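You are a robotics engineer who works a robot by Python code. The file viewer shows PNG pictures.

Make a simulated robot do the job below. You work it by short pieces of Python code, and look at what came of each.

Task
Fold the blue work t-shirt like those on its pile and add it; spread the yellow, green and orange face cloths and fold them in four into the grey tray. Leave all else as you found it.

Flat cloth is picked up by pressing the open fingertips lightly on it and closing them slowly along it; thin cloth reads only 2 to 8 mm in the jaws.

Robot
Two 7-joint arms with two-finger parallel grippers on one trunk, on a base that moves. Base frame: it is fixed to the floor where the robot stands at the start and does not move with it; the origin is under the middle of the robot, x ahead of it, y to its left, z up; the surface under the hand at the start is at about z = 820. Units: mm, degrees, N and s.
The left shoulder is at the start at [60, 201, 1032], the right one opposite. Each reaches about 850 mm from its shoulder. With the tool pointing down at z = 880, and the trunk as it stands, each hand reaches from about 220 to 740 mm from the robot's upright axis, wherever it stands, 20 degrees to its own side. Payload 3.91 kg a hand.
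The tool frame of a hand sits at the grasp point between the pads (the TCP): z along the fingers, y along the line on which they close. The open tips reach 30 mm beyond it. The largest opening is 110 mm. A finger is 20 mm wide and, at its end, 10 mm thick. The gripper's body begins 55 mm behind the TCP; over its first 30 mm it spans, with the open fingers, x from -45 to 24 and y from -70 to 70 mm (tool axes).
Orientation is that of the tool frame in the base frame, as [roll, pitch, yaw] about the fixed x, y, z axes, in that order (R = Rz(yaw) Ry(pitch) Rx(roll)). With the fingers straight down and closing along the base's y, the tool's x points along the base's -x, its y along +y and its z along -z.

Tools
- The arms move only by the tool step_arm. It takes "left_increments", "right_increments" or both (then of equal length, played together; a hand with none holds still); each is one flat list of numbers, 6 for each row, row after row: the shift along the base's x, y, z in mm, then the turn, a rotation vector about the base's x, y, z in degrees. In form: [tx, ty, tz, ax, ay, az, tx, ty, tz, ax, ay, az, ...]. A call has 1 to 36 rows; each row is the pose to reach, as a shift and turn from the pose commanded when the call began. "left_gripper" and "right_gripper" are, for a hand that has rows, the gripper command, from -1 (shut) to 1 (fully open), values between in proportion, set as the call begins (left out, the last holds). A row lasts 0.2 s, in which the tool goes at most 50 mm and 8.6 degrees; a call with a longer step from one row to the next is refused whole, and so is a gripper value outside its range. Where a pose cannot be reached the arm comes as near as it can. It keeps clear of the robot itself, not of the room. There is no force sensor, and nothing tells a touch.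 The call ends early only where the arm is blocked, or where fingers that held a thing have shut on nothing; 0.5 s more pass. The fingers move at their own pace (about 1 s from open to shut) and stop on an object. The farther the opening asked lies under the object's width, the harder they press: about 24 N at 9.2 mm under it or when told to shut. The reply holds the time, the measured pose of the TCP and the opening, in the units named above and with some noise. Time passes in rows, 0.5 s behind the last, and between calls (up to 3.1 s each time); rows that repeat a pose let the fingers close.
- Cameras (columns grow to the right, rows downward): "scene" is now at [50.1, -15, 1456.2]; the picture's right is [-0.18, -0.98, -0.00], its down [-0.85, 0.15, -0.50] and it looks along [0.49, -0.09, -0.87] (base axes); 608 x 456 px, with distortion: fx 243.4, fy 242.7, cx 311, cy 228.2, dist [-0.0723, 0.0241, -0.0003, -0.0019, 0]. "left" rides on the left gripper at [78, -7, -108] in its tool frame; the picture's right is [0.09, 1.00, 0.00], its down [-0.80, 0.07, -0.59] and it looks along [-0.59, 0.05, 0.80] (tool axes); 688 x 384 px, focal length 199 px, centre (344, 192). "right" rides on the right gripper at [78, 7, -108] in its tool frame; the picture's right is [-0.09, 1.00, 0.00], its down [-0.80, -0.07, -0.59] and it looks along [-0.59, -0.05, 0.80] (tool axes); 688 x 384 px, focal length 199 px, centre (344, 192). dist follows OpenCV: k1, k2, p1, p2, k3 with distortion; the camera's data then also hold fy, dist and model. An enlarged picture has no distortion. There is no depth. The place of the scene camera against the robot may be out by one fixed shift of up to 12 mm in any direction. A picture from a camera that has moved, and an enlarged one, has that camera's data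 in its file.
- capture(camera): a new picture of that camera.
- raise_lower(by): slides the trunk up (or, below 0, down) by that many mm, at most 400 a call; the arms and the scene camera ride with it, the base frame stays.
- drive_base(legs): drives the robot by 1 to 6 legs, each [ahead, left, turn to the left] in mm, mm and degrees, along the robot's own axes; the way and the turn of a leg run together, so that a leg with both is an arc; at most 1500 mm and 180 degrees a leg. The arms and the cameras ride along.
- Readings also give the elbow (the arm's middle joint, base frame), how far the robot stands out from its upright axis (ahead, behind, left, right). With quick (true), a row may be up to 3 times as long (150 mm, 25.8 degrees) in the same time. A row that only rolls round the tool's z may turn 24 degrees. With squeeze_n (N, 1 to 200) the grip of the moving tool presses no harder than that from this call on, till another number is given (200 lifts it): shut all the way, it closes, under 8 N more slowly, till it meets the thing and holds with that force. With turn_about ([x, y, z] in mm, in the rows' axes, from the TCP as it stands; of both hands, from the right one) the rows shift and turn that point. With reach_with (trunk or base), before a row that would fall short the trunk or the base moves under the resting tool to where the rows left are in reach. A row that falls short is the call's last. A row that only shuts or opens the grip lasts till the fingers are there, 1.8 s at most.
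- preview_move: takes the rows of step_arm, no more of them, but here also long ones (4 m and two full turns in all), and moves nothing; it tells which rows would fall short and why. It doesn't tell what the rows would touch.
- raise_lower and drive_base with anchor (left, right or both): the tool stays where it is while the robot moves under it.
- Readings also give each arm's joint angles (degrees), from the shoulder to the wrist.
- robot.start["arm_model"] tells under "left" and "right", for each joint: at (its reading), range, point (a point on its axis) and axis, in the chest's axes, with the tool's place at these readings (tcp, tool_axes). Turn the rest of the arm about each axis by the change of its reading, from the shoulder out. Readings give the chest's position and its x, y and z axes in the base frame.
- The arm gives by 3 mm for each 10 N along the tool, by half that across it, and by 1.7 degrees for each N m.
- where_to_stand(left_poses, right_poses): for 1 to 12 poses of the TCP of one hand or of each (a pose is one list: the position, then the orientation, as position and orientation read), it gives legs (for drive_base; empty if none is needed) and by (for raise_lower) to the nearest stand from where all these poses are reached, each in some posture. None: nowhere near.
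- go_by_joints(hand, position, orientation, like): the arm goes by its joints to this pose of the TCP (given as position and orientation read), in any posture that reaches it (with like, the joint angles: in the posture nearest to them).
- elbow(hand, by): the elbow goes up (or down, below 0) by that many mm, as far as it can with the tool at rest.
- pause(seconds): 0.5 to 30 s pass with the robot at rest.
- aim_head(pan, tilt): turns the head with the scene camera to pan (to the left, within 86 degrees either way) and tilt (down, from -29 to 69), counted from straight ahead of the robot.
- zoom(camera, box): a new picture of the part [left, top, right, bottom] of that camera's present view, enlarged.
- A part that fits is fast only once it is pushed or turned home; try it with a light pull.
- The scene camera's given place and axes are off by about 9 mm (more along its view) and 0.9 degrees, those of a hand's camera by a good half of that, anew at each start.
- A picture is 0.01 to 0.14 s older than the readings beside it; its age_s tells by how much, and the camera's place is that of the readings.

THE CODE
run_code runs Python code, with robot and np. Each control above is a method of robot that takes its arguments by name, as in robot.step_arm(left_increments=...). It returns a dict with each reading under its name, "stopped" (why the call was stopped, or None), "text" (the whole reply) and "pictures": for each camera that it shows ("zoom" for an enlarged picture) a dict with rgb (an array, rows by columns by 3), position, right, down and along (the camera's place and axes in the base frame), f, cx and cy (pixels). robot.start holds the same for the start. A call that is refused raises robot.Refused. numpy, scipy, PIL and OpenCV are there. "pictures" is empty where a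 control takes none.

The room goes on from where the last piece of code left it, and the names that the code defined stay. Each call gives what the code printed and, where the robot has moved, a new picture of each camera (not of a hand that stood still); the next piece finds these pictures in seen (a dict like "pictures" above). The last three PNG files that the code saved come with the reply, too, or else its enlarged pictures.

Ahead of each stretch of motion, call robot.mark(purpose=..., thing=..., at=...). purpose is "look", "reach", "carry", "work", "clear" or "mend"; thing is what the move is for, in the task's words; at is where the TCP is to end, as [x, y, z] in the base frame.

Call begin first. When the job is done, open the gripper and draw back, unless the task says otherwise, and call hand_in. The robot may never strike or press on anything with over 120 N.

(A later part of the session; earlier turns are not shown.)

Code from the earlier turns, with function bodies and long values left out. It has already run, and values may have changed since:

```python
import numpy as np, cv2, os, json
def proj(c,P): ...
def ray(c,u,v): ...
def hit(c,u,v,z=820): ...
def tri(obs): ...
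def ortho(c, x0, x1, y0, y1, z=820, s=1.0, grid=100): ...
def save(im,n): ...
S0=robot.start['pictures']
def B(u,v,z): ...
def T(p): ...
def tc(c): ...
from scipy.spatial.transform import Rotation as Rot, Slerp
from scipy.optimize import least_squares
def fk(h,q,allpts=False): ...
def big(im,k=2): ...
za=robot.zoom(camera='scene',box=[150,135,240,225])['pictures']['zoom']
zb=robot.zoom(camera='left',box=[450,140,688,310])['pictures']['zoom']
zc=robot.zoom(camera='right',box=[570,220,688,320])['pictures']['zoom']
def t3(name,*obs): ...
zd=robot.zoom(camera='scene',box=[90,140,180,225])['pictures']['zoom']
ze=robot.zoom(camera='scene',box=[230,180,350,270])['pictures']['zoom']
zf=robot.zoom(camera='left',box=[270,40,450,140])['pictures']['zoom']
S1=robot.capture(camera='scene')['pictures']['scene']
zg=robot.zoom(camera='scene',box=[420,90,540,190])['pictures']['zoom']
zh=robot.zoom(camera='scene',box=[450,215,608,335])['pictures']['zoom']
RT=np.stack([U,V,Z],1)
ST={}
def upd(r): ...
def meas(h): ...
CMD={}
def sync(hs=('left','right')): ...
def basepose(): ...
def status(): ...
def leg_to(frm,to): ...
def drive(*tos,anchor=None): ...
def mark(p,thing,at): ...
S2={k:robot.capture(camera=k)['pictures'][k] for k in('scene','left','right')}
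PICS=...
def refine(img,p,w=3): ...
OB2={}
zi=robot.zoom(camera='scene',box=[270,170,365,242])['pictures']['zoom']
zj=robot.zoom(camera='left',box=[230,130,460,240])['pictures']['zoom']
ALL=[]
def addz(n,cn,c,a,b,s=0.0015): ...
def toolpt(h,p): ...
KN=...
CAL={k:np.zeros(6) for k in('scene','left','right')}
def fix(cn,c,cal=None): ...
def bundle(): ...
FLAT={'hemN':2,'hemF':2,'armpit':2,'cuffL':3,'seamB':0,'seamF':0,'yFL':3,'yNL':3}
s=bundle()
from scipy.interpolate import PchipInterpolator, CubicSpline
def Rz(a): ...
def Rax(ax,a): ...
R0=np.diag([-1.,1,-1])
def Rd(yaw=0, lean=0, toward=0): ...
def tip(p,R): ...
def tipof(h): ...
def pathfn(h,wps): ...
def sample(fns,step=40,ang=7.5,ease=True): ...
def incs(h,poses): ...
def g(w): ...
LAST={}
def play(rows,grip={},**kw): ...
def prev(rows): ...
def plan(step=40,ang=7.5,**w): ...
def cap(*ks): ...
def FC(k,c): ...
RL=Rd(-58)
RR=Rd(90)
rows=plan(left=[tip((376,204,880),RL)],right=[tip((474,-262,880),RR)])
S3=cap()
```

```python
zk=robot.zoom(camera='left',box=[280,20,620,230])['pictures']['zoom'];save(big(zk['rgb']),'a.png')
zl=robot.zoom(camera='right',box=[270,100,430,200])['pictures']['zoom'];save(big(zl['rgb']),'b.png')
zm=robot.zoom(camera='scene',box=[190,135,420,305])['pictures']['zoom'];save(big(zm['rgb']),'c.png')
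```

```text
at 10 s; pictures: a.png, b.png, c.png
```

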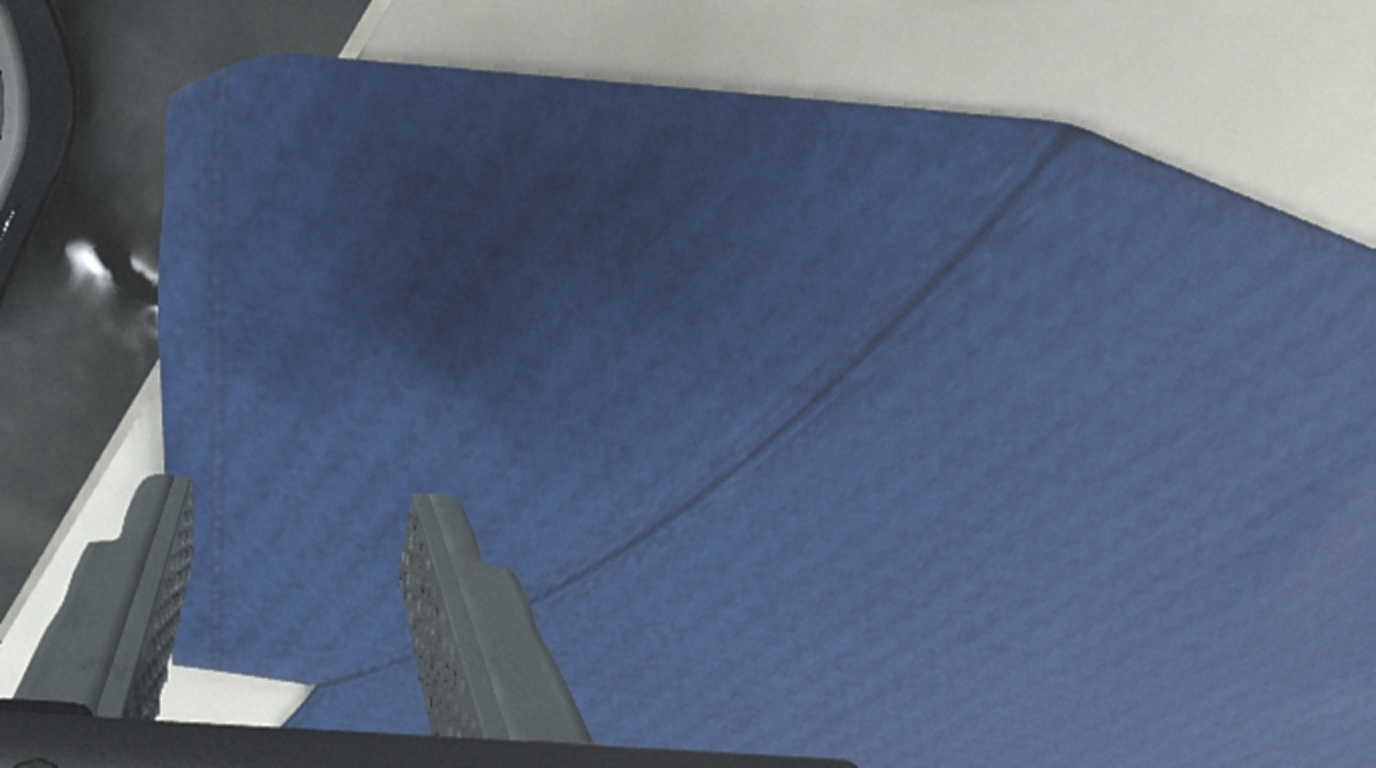

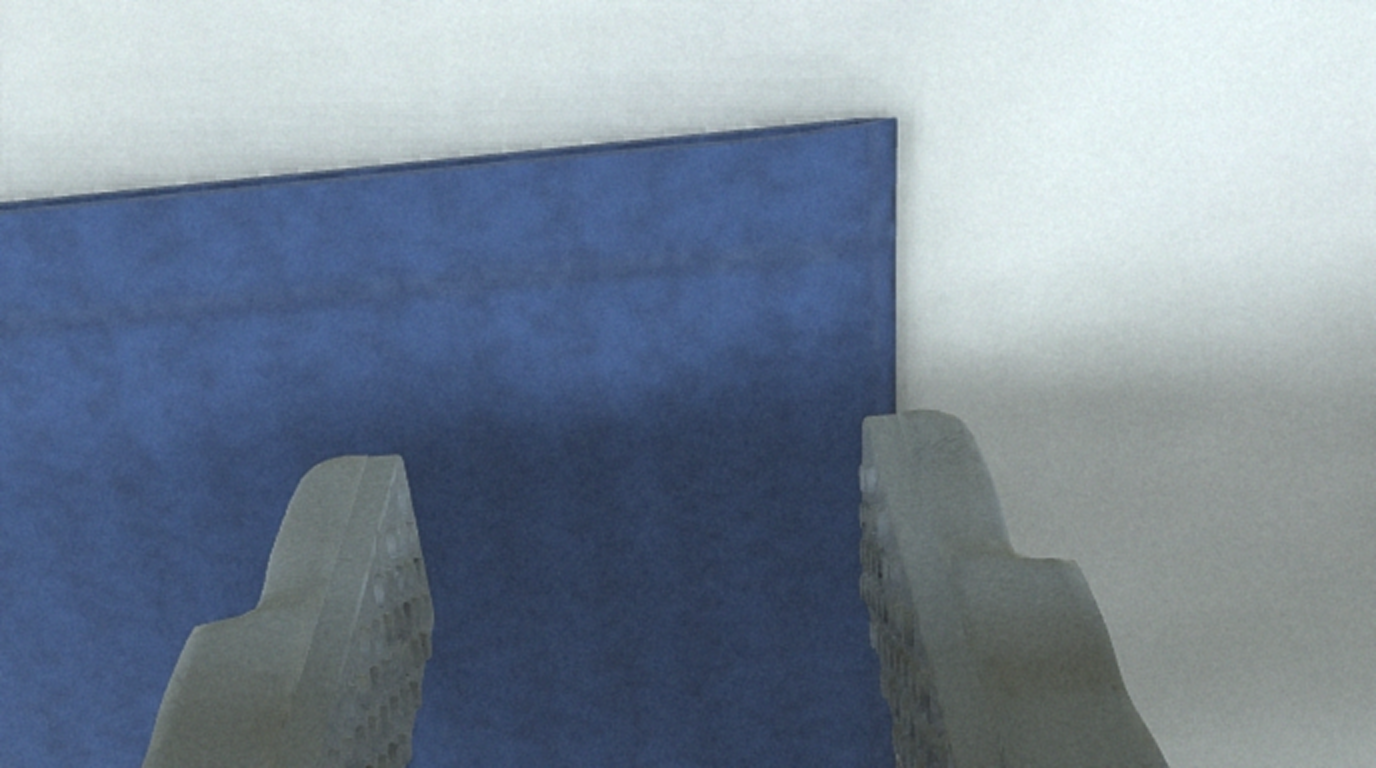

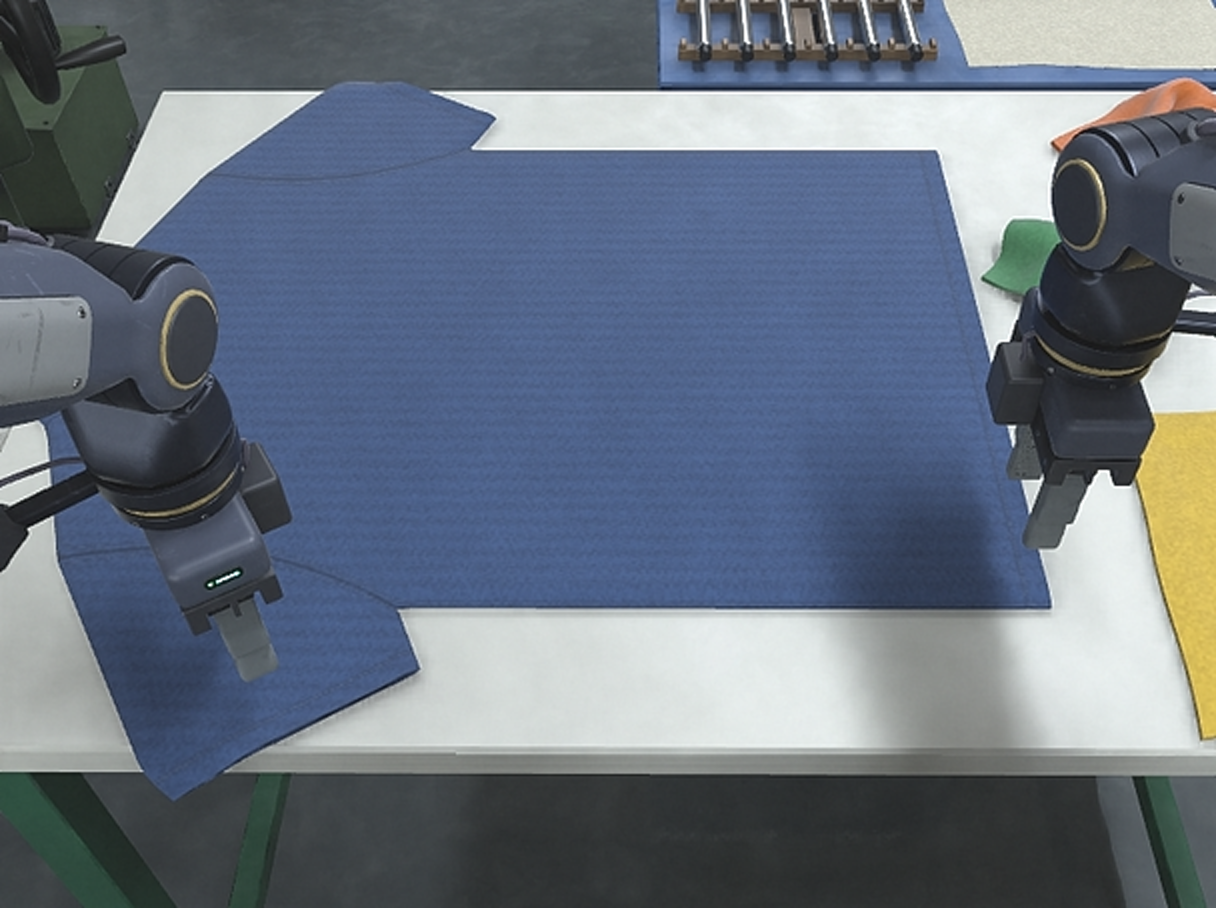

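```python
for c in (S0['scene'],S1,za,zd,ze,zg,zh): c['hd']=-0.2
for c in (S2['scene'],S3['scene'],zi,zm): c['hd']=-24.1
for n,l in {'hemN':[('right',zl,897,119),('scene',zm,1051,607)],
 'hemF':[('scene',zm,937,151)],
 'armpit':[('left',zk,315,685),('scene',zm,398,608)],
 'cuffL':[('scene',zm,419,670)],
 'tip':[('left',zk,168,97),('scene',zm,174,800)],
 'shN':[('left',zk,1068,124),('scene',zm,59,556),('scene',zh,622,706),('scene',ze,161,160)],
 'yFL':[('right',S3['right'],314,74)],
 'yNL':[('right',S3['right'],1019,9),('scene',zm,1201,739)],
 }.items():
    for cn,c,a,b in l: addz(n,cn,c,a,b,0.003 if n[0] in 'ys' else 0.0015)
FLAT['shN']=2
KN+=[('right',zl,400/2,456/2,toolpt('right',(10,-22,30))),('right',zl,864/2,418/2,toolpt('right',(10,22,30))),
     ('left',zk,189/2,478/2,toolpt('left',(10,-22,30))),('left',zk,413/2,495/2,toolpt('left',(10,22,30))),
     ('scene',zm,260/2,677/2,toolpt('left',(0,-29,30))),('scene',zm,1040/2,547/2,toolpt('right',(0,29,30)))]
CAL['sh']=np.zeros(3)
def fix(cn,c,cal=None):
    cal=cal or CAL
    x=cal[cn];M=np.stack([c['right'],c['down'],c['along']],1);d=dict(c)
    M2=M@Rot.from_rotvec(np.radians(x[3:])).as_matrix()
    d['position']=c['position']+M@x[:3]
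    if cn=='scene':
        c.setdefault('hd',ST['robot x, y, heading'][2]);d['position']=d['position']+Rz(c['hd'])@cal['sh']
    d['right'],d['down'],d['along']=M2.T;return d
def bundle(verbose=True):
    names=sorted({a[0] for a in ALL})
    p0=[tri([(fix(a[1],a[2]),a[3],a[4]) for a in ALL if a[0]==n])[0] for n in names]
    def unpack(x):
        cal={k:x[6*i:6*i+6] for i,k in enumerate(('scene','left','right'))};cal['sh']=x[19:22]
        return cal,dict(zip(names,x[22:].reshape(-1,3))),x[18]
    def res(x):
        cal,P,zt=unpack(x);o=[]
        for n,cn,c,u,v,s in ALL: o+=list((proj(fix(cn,c,cal),P[n])-[u,v])/c['f']/s)
        for cn,c,u,v,p in KN: o+=list((proj(fix(cn,c,cal),p)-[u,v])/c['f']/(0.004 if cn!='scene' else 0.002))
        for k in ('scene','left','right'): o+=list(cal[k][:3]/(6 if k=='scene' else 3))+list(cal[k][3:]/(0.7 if k=='scene' else 0.4))
        o+=list(cal['sh']/6)
        for n in FLAT: o.append((P[n][2]-zt-FLAT[n])/1.0)
        if ZT: o.append((zt-ZT)/0.5)
        return np.array(o)
    s=least_squares(res,np.concatenate([np.concatenate([CAL[k] for k in('scene','left','right')]),[820],CAL['sh'],np.ravel(p0)]),loss='soft_l1')
    cal,P,zt=unpack(s.x);CAL.update(cal)
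    cov=np.linalg.inv(s.jac.T@s.jac)
    print('rms',np.sqrt(np.mean(s.fun**2)),'zt',zt,np.sqrt(cov[18,18]));print({k:v.round(2) for k,v in cal.items()})
    if verbose:
        for n in names: print(n,T(P[n]).round(1))
    for i,a in enumerate(ALL):
        if np.abs(s.fun[2*i:2*i+2]).max()>2.5: print('  out',a[0],a[1],s.fun[2*i:2*i+2].round(1))
    return s
ZT=None
s=bundle();print(s.fun[2*len(ALL):2*len(ALL)+2*len(KN)].round(1))
save(ortho(FC('scene',zm),250,1100,-450,500,z=820,s=1.0,grid=50),'a.png')
save(ortho(FC('left',S3['left']),280,560,80,420,z=820,s=.4,grid=20),'b.png')
```

```text
rms 0.7010197528931185 zt 817.5855604908317 0.9316758472336942
{'scene': array([ -5.93,  -7.56, -13.5 ,   0.22,  -0.72,  -0.52]), 'left': array([-0.32,  5.38,  4.15,  1.18, -0.13,  0.61]), 'right': array([-0.68, -1.49,  2.09, -0.26,  0.15,  0.05]), 'sh': array([  1.03,   5.63, -10.87])}
armpit [435.  133.7 819.4]
bfn [549.2 472.6 819.4]
bfs [611.6 508.2 833. ]
bnn [403.5 473.1 818.1]
bns [340.1 517.2 826.3]
cuffL [389.5 113.2 821.6]
hemF [ 936.1 -277.1  819.3]
hemN [ 440.4 -281.1  820.4]
seamB [652.  441.1 816.6]
seamF [337.8 435.6 817.4]
shN [472.6 363.4 819.6]
tfn [563.1 482.7 839. ]
tfs [623.3 520.6 852.2]
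tip [306.7 247.1 808.4]
tnn [416.7 474.2 839.2]
tns [351.1 515.  849. ]
trayC [ 349.  1066.5  908.9]
yFL [ 610.4 -354.8  820.5]
yNL [ 346.9 -350.4  820.7]
  out seamB scene [4.2 0.4]
[-0.5 -1.  -0.1  1.4 -1.4 -1.5 -1.1  0.3  0.9  0.4 -0.5  0.1  1.6 -0.
 -0.4  0.1  1.8  0.6 -0.8 -0.   0.2 -2.4  0.5 -0.9]
at 10 s; pictures: a.png, b.png
```

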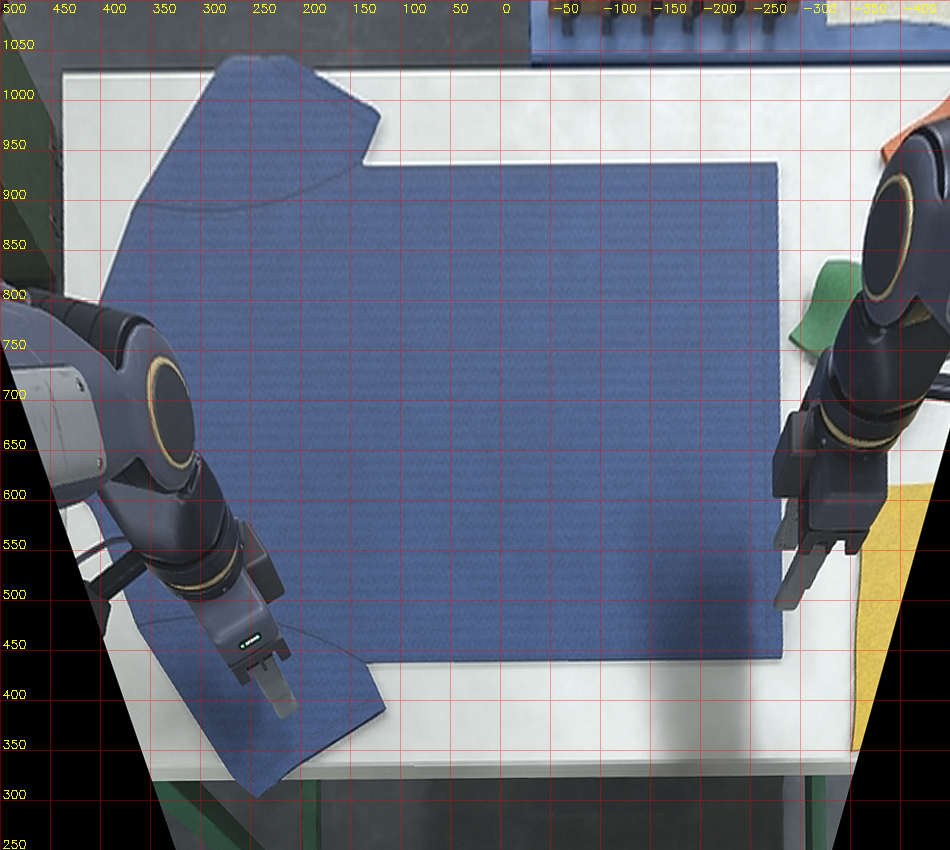

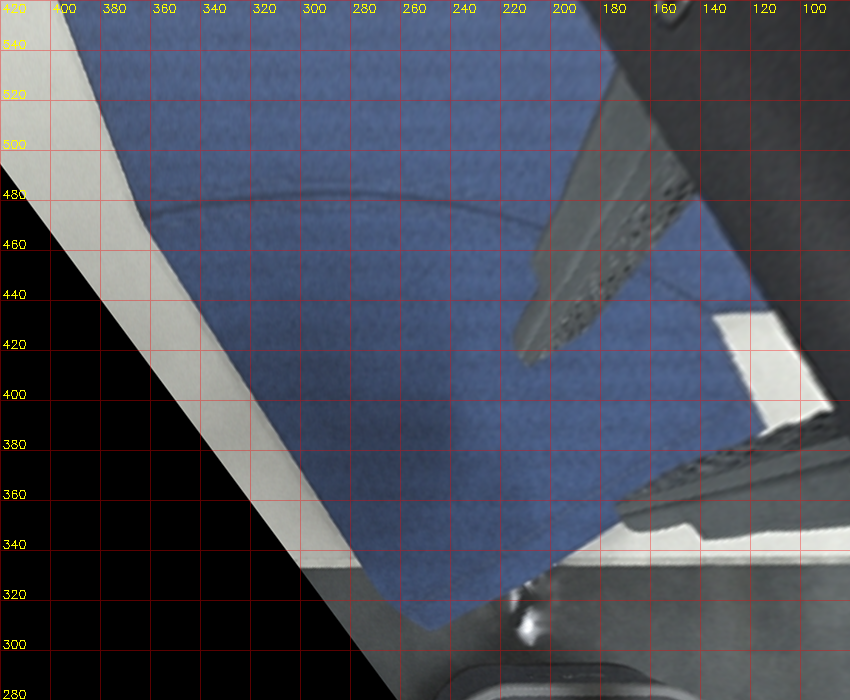

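```python
RL=Rd(-57)
mark('reach','blue work t-shirt',(377,194,848))
rows=plan(step=20,left=[tip((377,194,840),RL),tip((377,194,818),RL)],right=[tip((473,-263,840),RR),tip((473,-263,818),RR)])
play(rows);status()
def rd(n=6):
    P={'left':[],'right':[]}
    for i in range(n):
        r=robot.capture(camera='scene')
        if 'left_position' not in r: print(r.keys());return
        for h in P: P[h].append(T(r[h+'_position'])-CMD[h][0])
    for h in P: print(h,'mean err',np.mean(P[h],0).round(2),np.std(P[h],0).round(2))
rd()
def zz(k,box,name,s=2):
    z=robot.zoom(camera=k,box=box)['pictures']['zoom'];save(big(z['rgb'],s) if s!=1 else z['rgb'],name);return z
zz('left',[264,100,444,210],'a.png',1);zz('right',[264,100,444,210],'b.png',1)
```

```text
left [376.7 194.6 852.6] z [-0.  0. -1.] y [ 0.84  0.54 -0.  ] w 43.8 q [0.5, 36.3, -3.6, 103.2, -27.1, 42.7, -39.9] err [-0.3  0.6  4.6]
right [ 472.5 -262.   852.2] z [ 0.01  0.   -1.  ] y [-1.   -0.   -0.01] w 44.0 q [6.7, 48.6, 8.9, 80.2, -32.9, 55.6, -71.1] err [-0.5  1.   4.2]
base [-88.  -41.4   0.2] chest z 1032.3 t 11.1 stopped None
dict_keys(['stopped', 'text', 'taken', 'pictures'])
at 11 s; pictures: scene, right, left, a.png, b.png
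```

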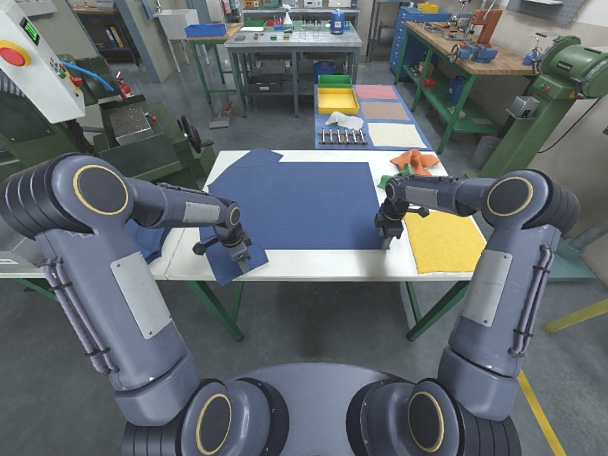

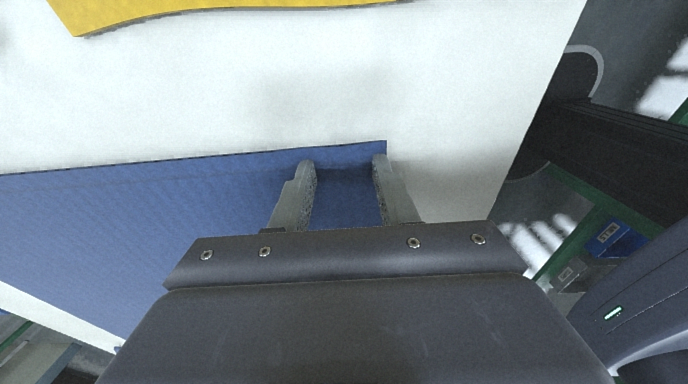

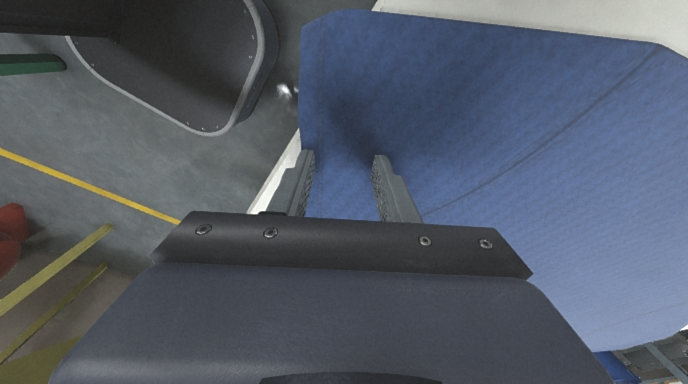

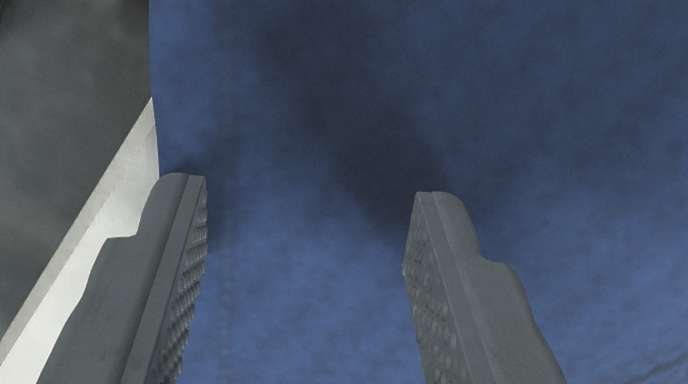

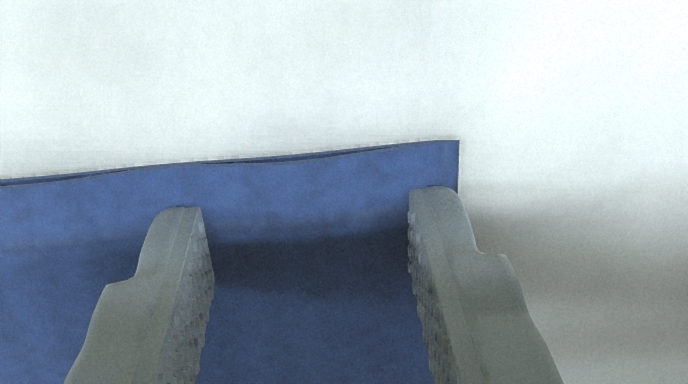

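```python
mark('work','blue work t-shirt',(377,194,850))
rows={'left':[tip((377,194,820),RL)]*8,'right':[tip((473,-263,819.5),RR)]*8}
play(rows,grip={'left':0,'right':0},squeeze_n=7);status()
zz('left',[234,80,474,220],'a.png',1);zz('right',[234,80,474,220],'b.png',1);zz('scene',[190,135,420,305],'c.png')
```

```text
left [376.7 194.4 852.7] z [-0. -0. -1.] y [ 0.84  0.54 -0.  ] w 16.9 q [0.7, 36.1, -3.4, 103.3, -27.0, 42.6, -40.2] err [-0.3  0.4  2.7]
right [ 473.1 -261.9  852.4] z [ 0.01  0.   -1.  ] y [-1.   -0.   -0.01] w 19.1 q [6.6, 48.5, 8.9, 80.1, -32.9, 55.8, -71.2] err [0.1 1.1 2.9]
base [-88.  -41.4   0.2] chest z 1031.9 t 13.4 stopped None
at 14 s; pictures: scene, right, left, a.png, b.png, c.png
```

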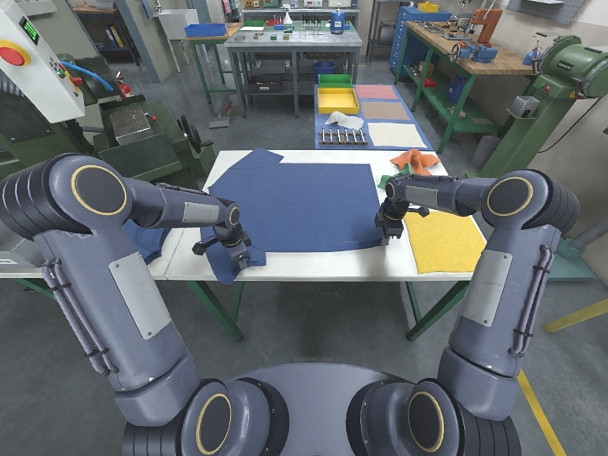

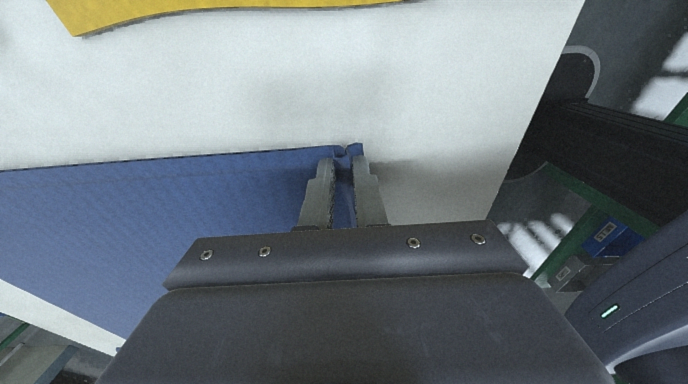

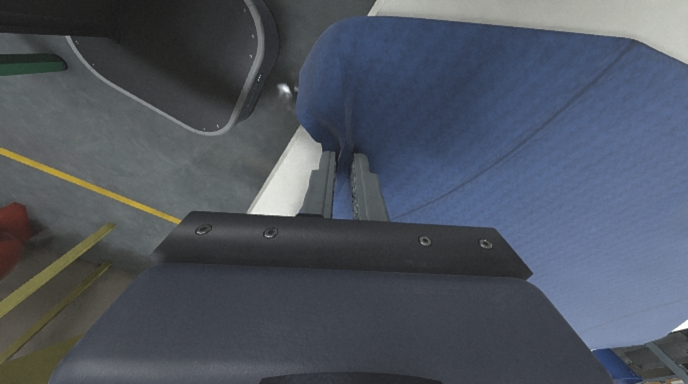

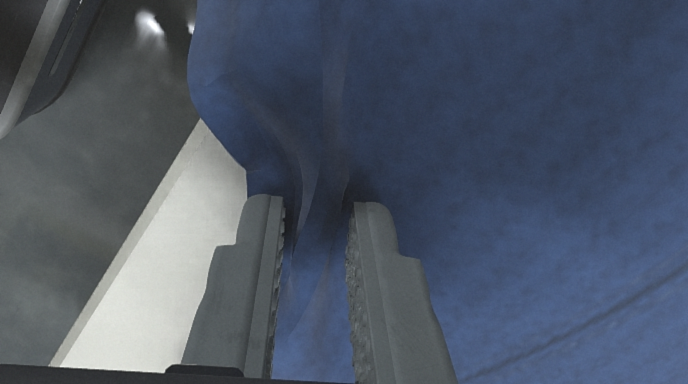

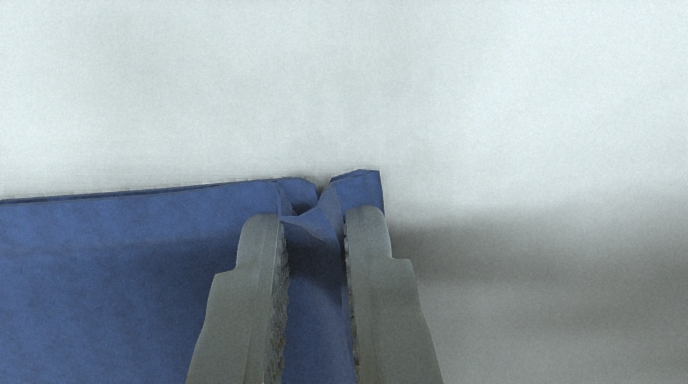

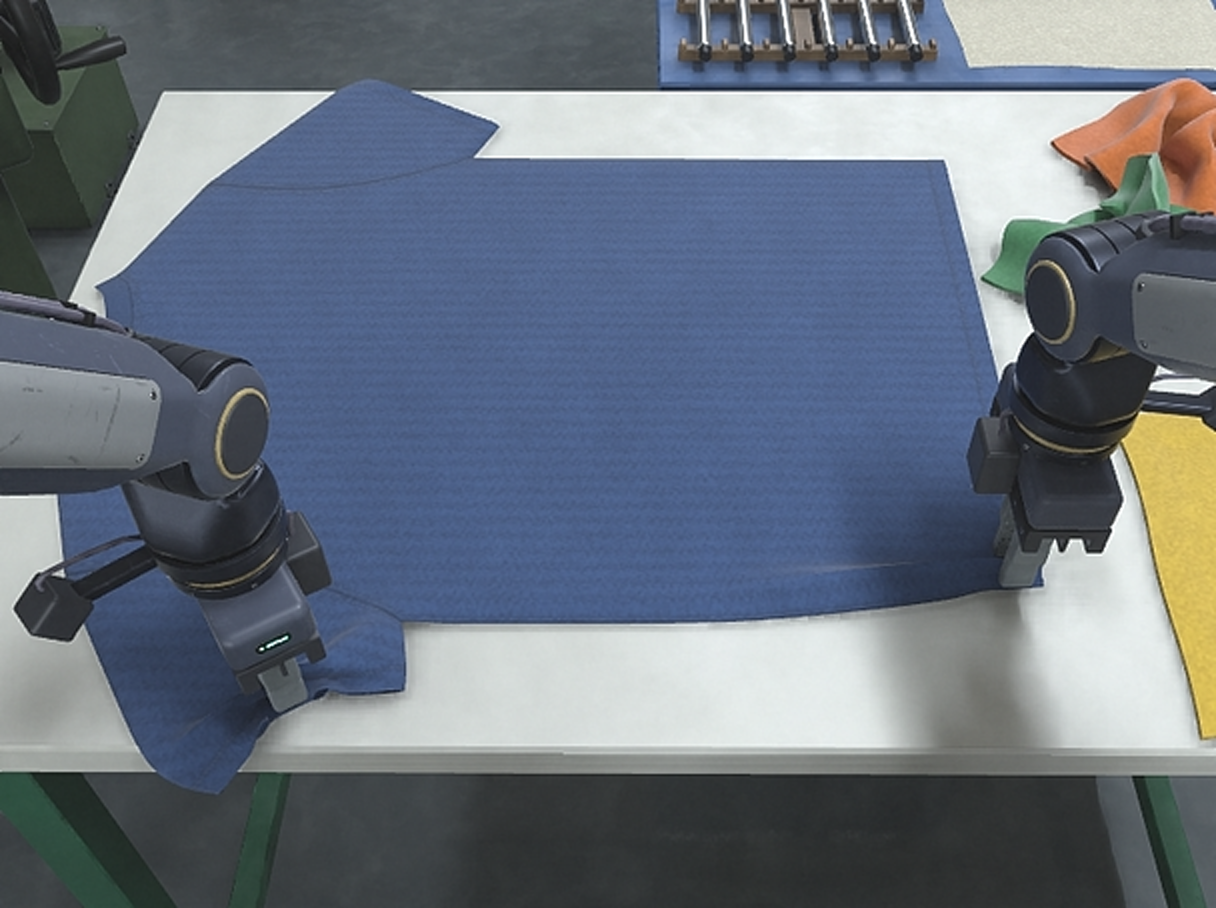

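```python
rows={'left':[tip((377,194,821),RL)]*3,'right':[tip((473,-263,820.5),RR)]*3}
play(rows,grip={'left':0,'right':0},squeeze_n=20);status()
zz('left',[234,80,474,220],'a.png',1);zz('right',[234,80,474,220],'b.png',1)
```

```text
left [376.9 194.3 852.9] z [ 0. -0. -1.] y [ 0.84  0.54 -0.  ] w 3.7 q [0.7, 36.1, -3.3, 103.3, -26.9, 42.7, -40.3] err [-0.1  0.3  1.9]
right [ 473.  -262.2  852.5] z [-0.  0. -1.] y [-1. -0.  0.] w 3.9 q [6.7, 48.7, 9.0, 79.8, -32.7, 56.3, -71.4] err [-0.   0.8  2. ]
base [-88.  -41.4   0.2] chest z 1031.8 t 15.2 stopped None
at 15 s; pictures: scene, right, left, a.png, b.png
```

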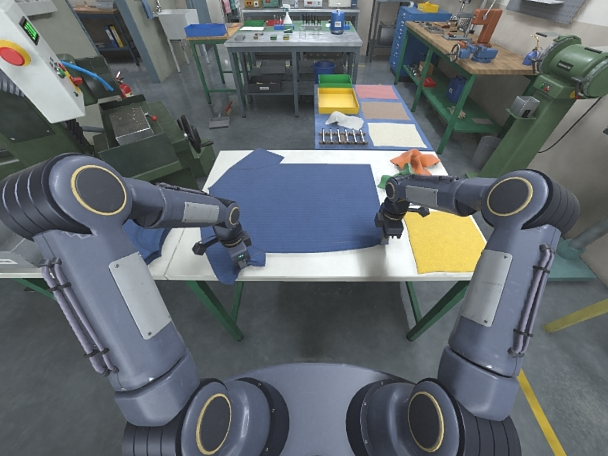

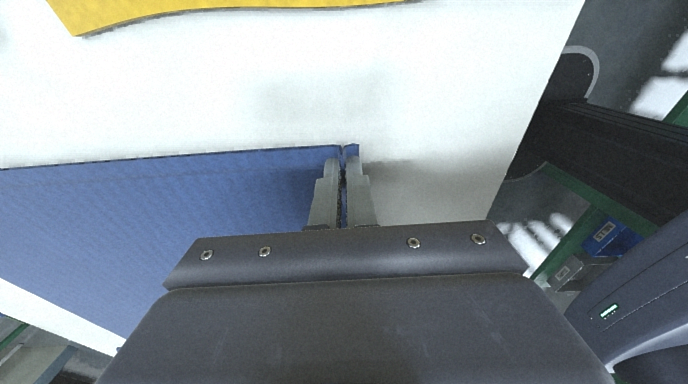

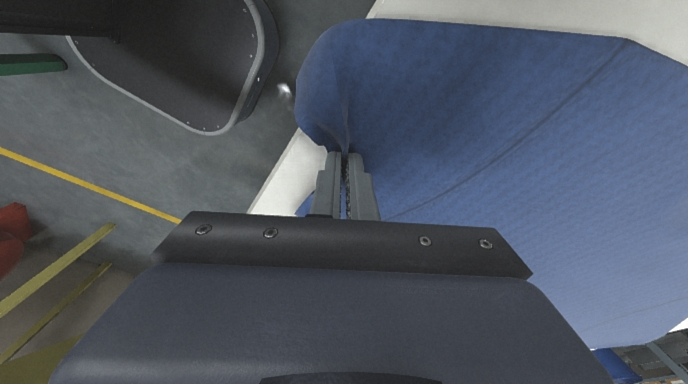

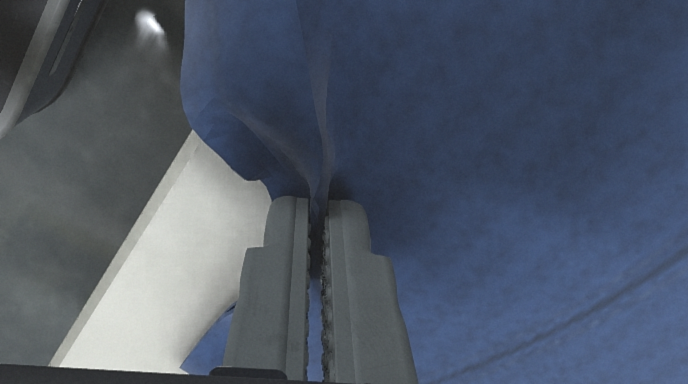

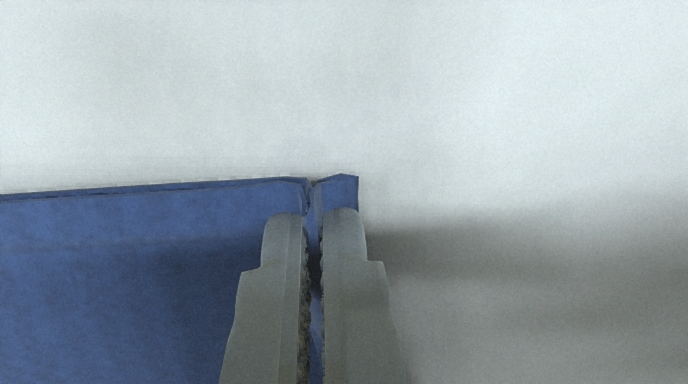

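```python
mark('work','blue work t-shirt',(215,194,895))
rows=plan(step=22,left=[tip((360,194,835),RL),tip((215,194,865),RL)],right=[tip((456,-263,833),RR),tip((309,-263,855),RR)])
play(rows);status()
def top(name='c.png',z=823,box=[150,130,470,370],rng=(200,1100,-650,600),s=1.0,grid=50):
    c=robot.zoom(camera='scene',box=box)['pictures']['zoom'];save(ortho(FC('scene',c),*rng,z=z,s=s,grid=grid),name);return c
c=top();save(big(c['rgb']),'b.png')
```

```text
left [214.5 194.4 895.3] z [-0. -0. -1.] y [ 0.84  0.54 -0.  ] w 3.7 q [-2.7, 10.5, -5.1, 134.6, -31.4, 38.4, -34.0] err [-0.5  0.4  0.3]
right [ 307.8 -262.6  885.7] z [-0. -0. -1.] y [-1. -0.  0.] w 3.9 q [6.5, 24.6, 8.0, 117.2, -34.6, 44.2, -63.0] err [-1.2  0.4  0.7]
base [-88.  -41.4   0.2] chest z 1031.8 t 17.5 stopped None
at 17 s; pictures: scene, right, left, c.png, b.png
```

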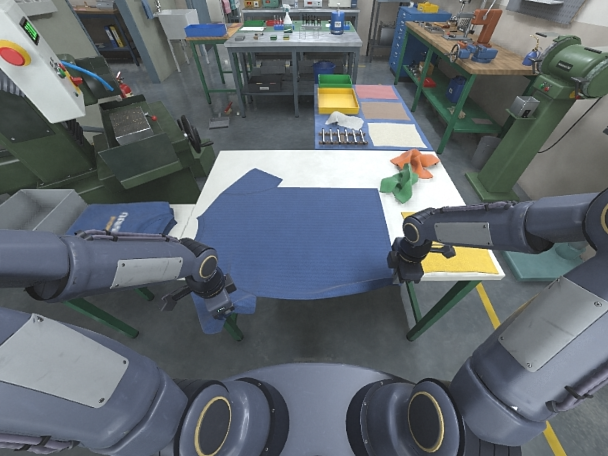

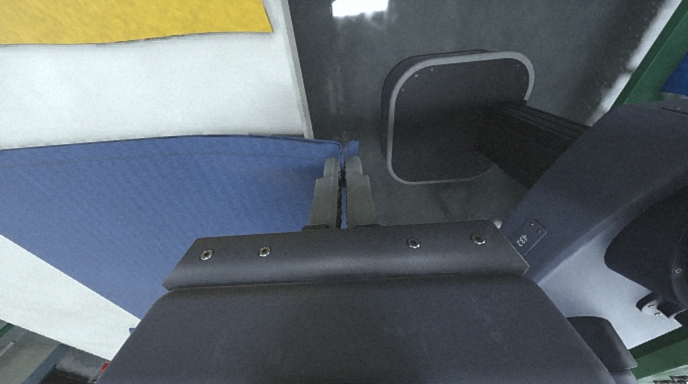

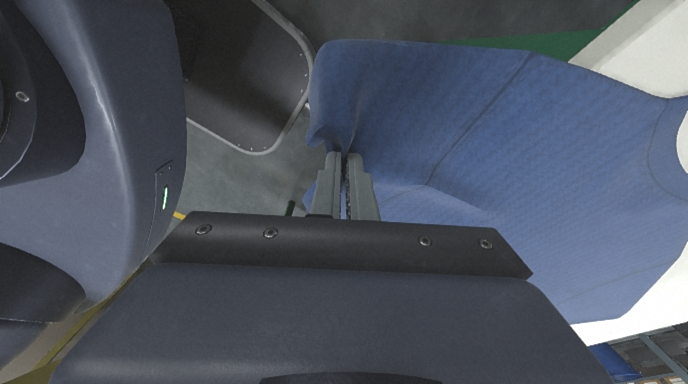

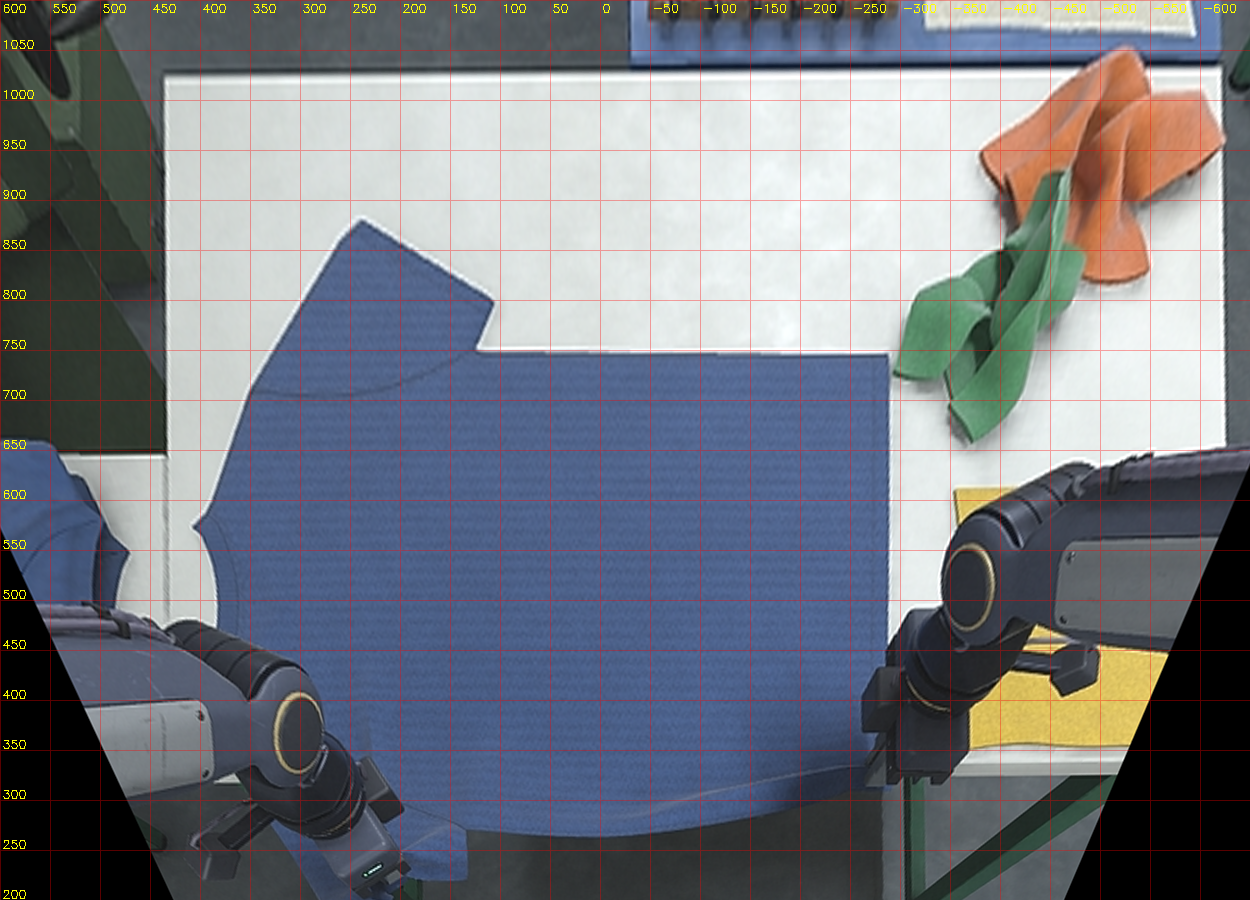

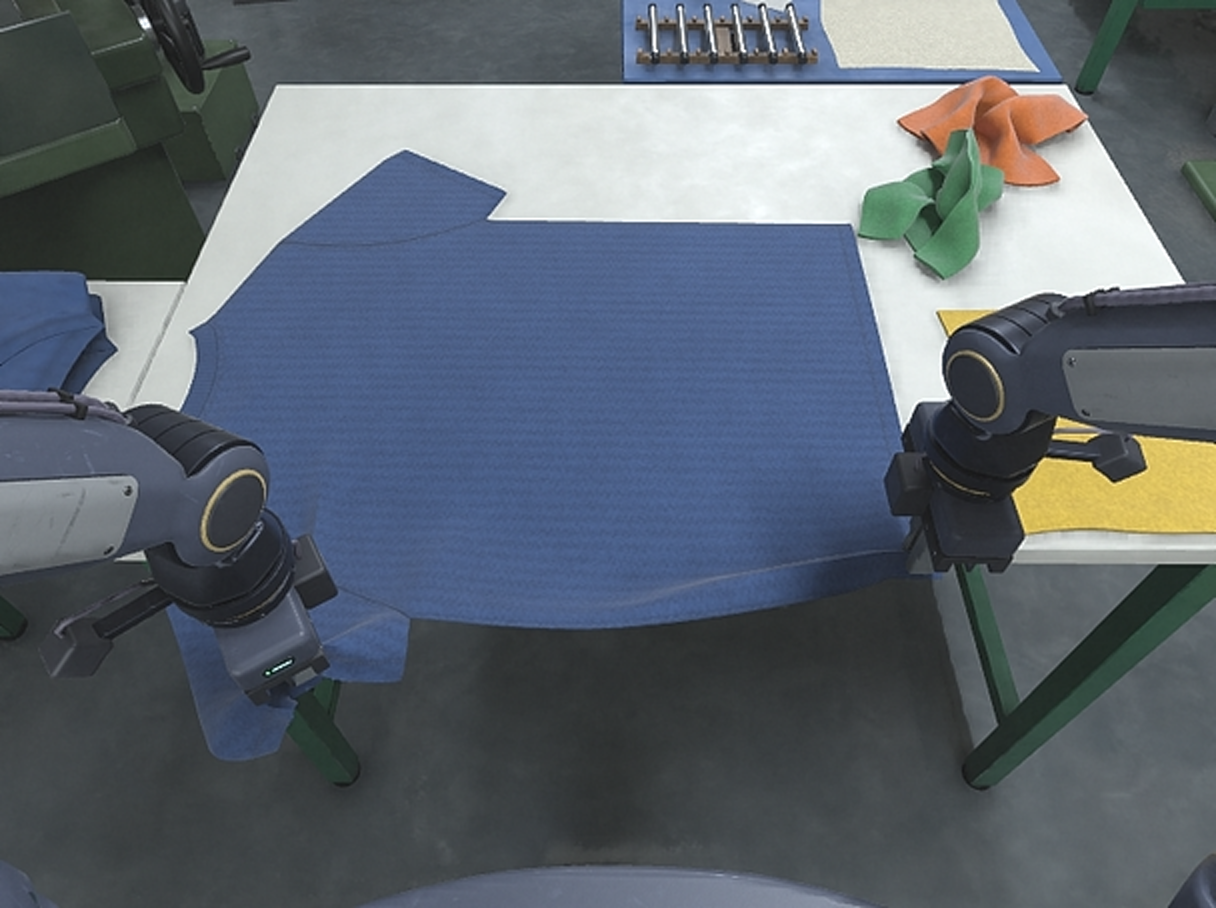

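```python
zp=zz('scene',[0,165,200,315],'a.png')
def tipfn(h,wps):
    # waypoints of the fingertip, evenly spaced in time
    P=np.array([tipof(h)]+[np.array(p,float) for p,R in wps]);Rs=Rot.from_matrix([CMD[h][1]]+[R for p,R in wps])
    s=np.linspace(0,1,len(P));pi=PchipInterpolator(s,P);sl=Slerp(s,Rs)
    return lambda t:tip(pi(np.clip(t,0,1)),sl(np.clip(t,0,1)).as_matrix())
Lw=[((275,194,925),Rd(-70,8,-70)),((362,194,958),Rd(-90,18,-65)),((445,194,918),Rd(-110,26,-45)),((495,194,850),Rd(-123,30,-33))]
Rw=[((330,-265,868),Rd(90,8)),((362,-266,872),Rd(90,20)),((390,-267,862),Rd(90,32)),((404,-267,846),Rd(90,40))]
rows=plan(step=25,ang=6,left=tipfn('left',Lw),right=tipfn('right',Rw))
prev(rows)
```

```text
16 rows; every row is in reach
at 18 s; pictures: scene, a.png
```

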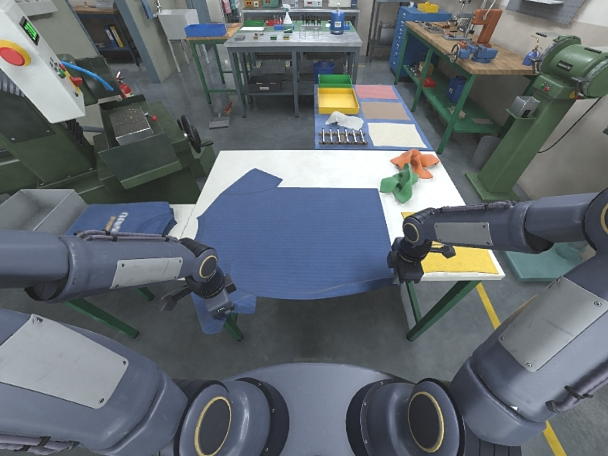

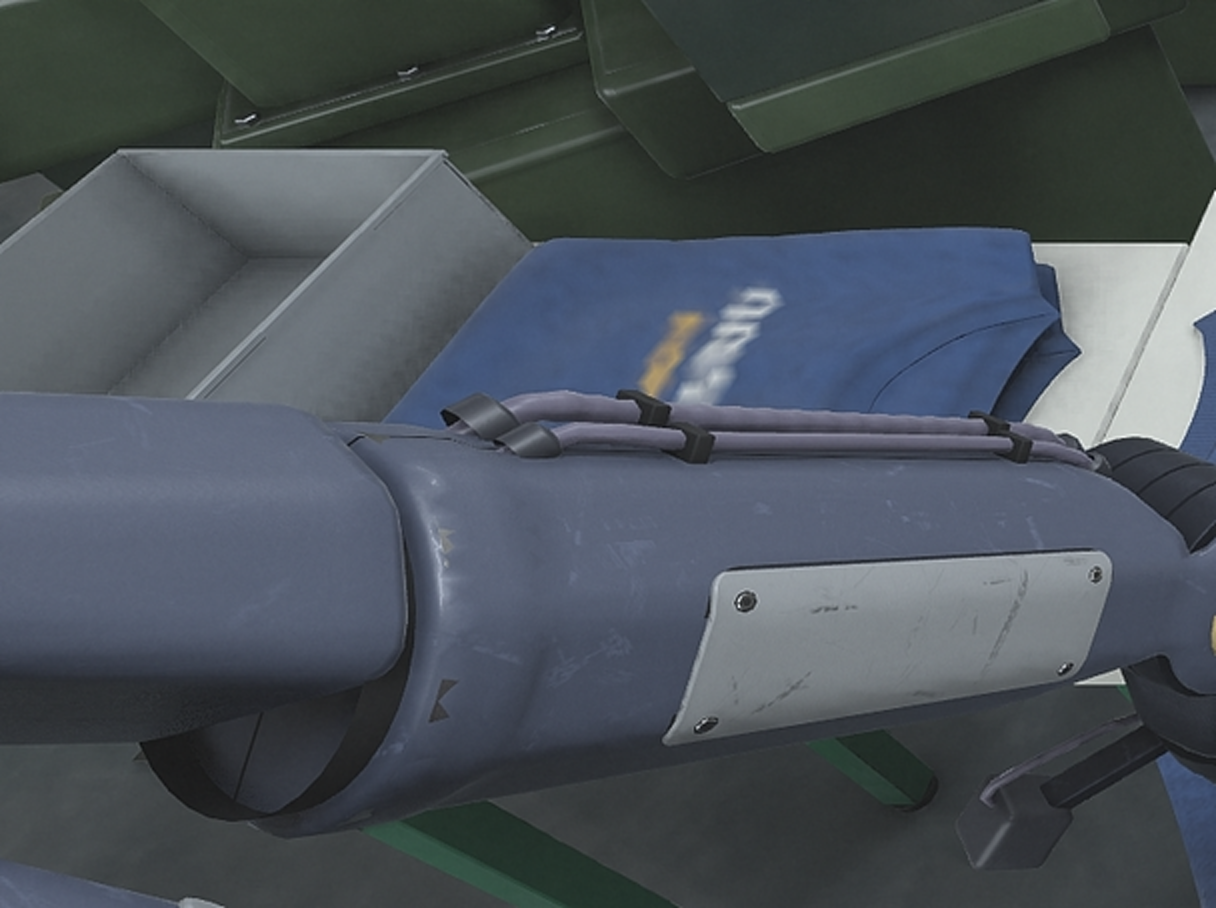

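```python
mark('work','blue work t-shirt',(508,186,876))
play(rows);status()
c=top(box=[170,150,420,340],rng=(250,950,-400,500),s=0.8);save(big(c['rgb']),'b.png')
```

```text
left [507.2 187.2 876.9] z [-0.42  0.27 -0.87] y [ 0.73 -0.47 -0.5 ] w 3.6 q [-1.7, 71.4, 5.4, 36.4, -37.1, 102.9, -111.6] err [-0.4  1.4  0.9]
right [ 422.4 -266.4  870.2] z [-0.64  0.   -0.77] y [-0.77 -0.    0.64] w 3.7 q [5.8, 63.5, 7.6, 54.6, -22.4, 103.6, -79.5] err [-0.8  0.6  1.2]
base [-88.  -41.4   0.2] chest z 1031.8 t 21.7 stopped None
at 22 s; pictures: scene, right, left, c.png, b.png
```

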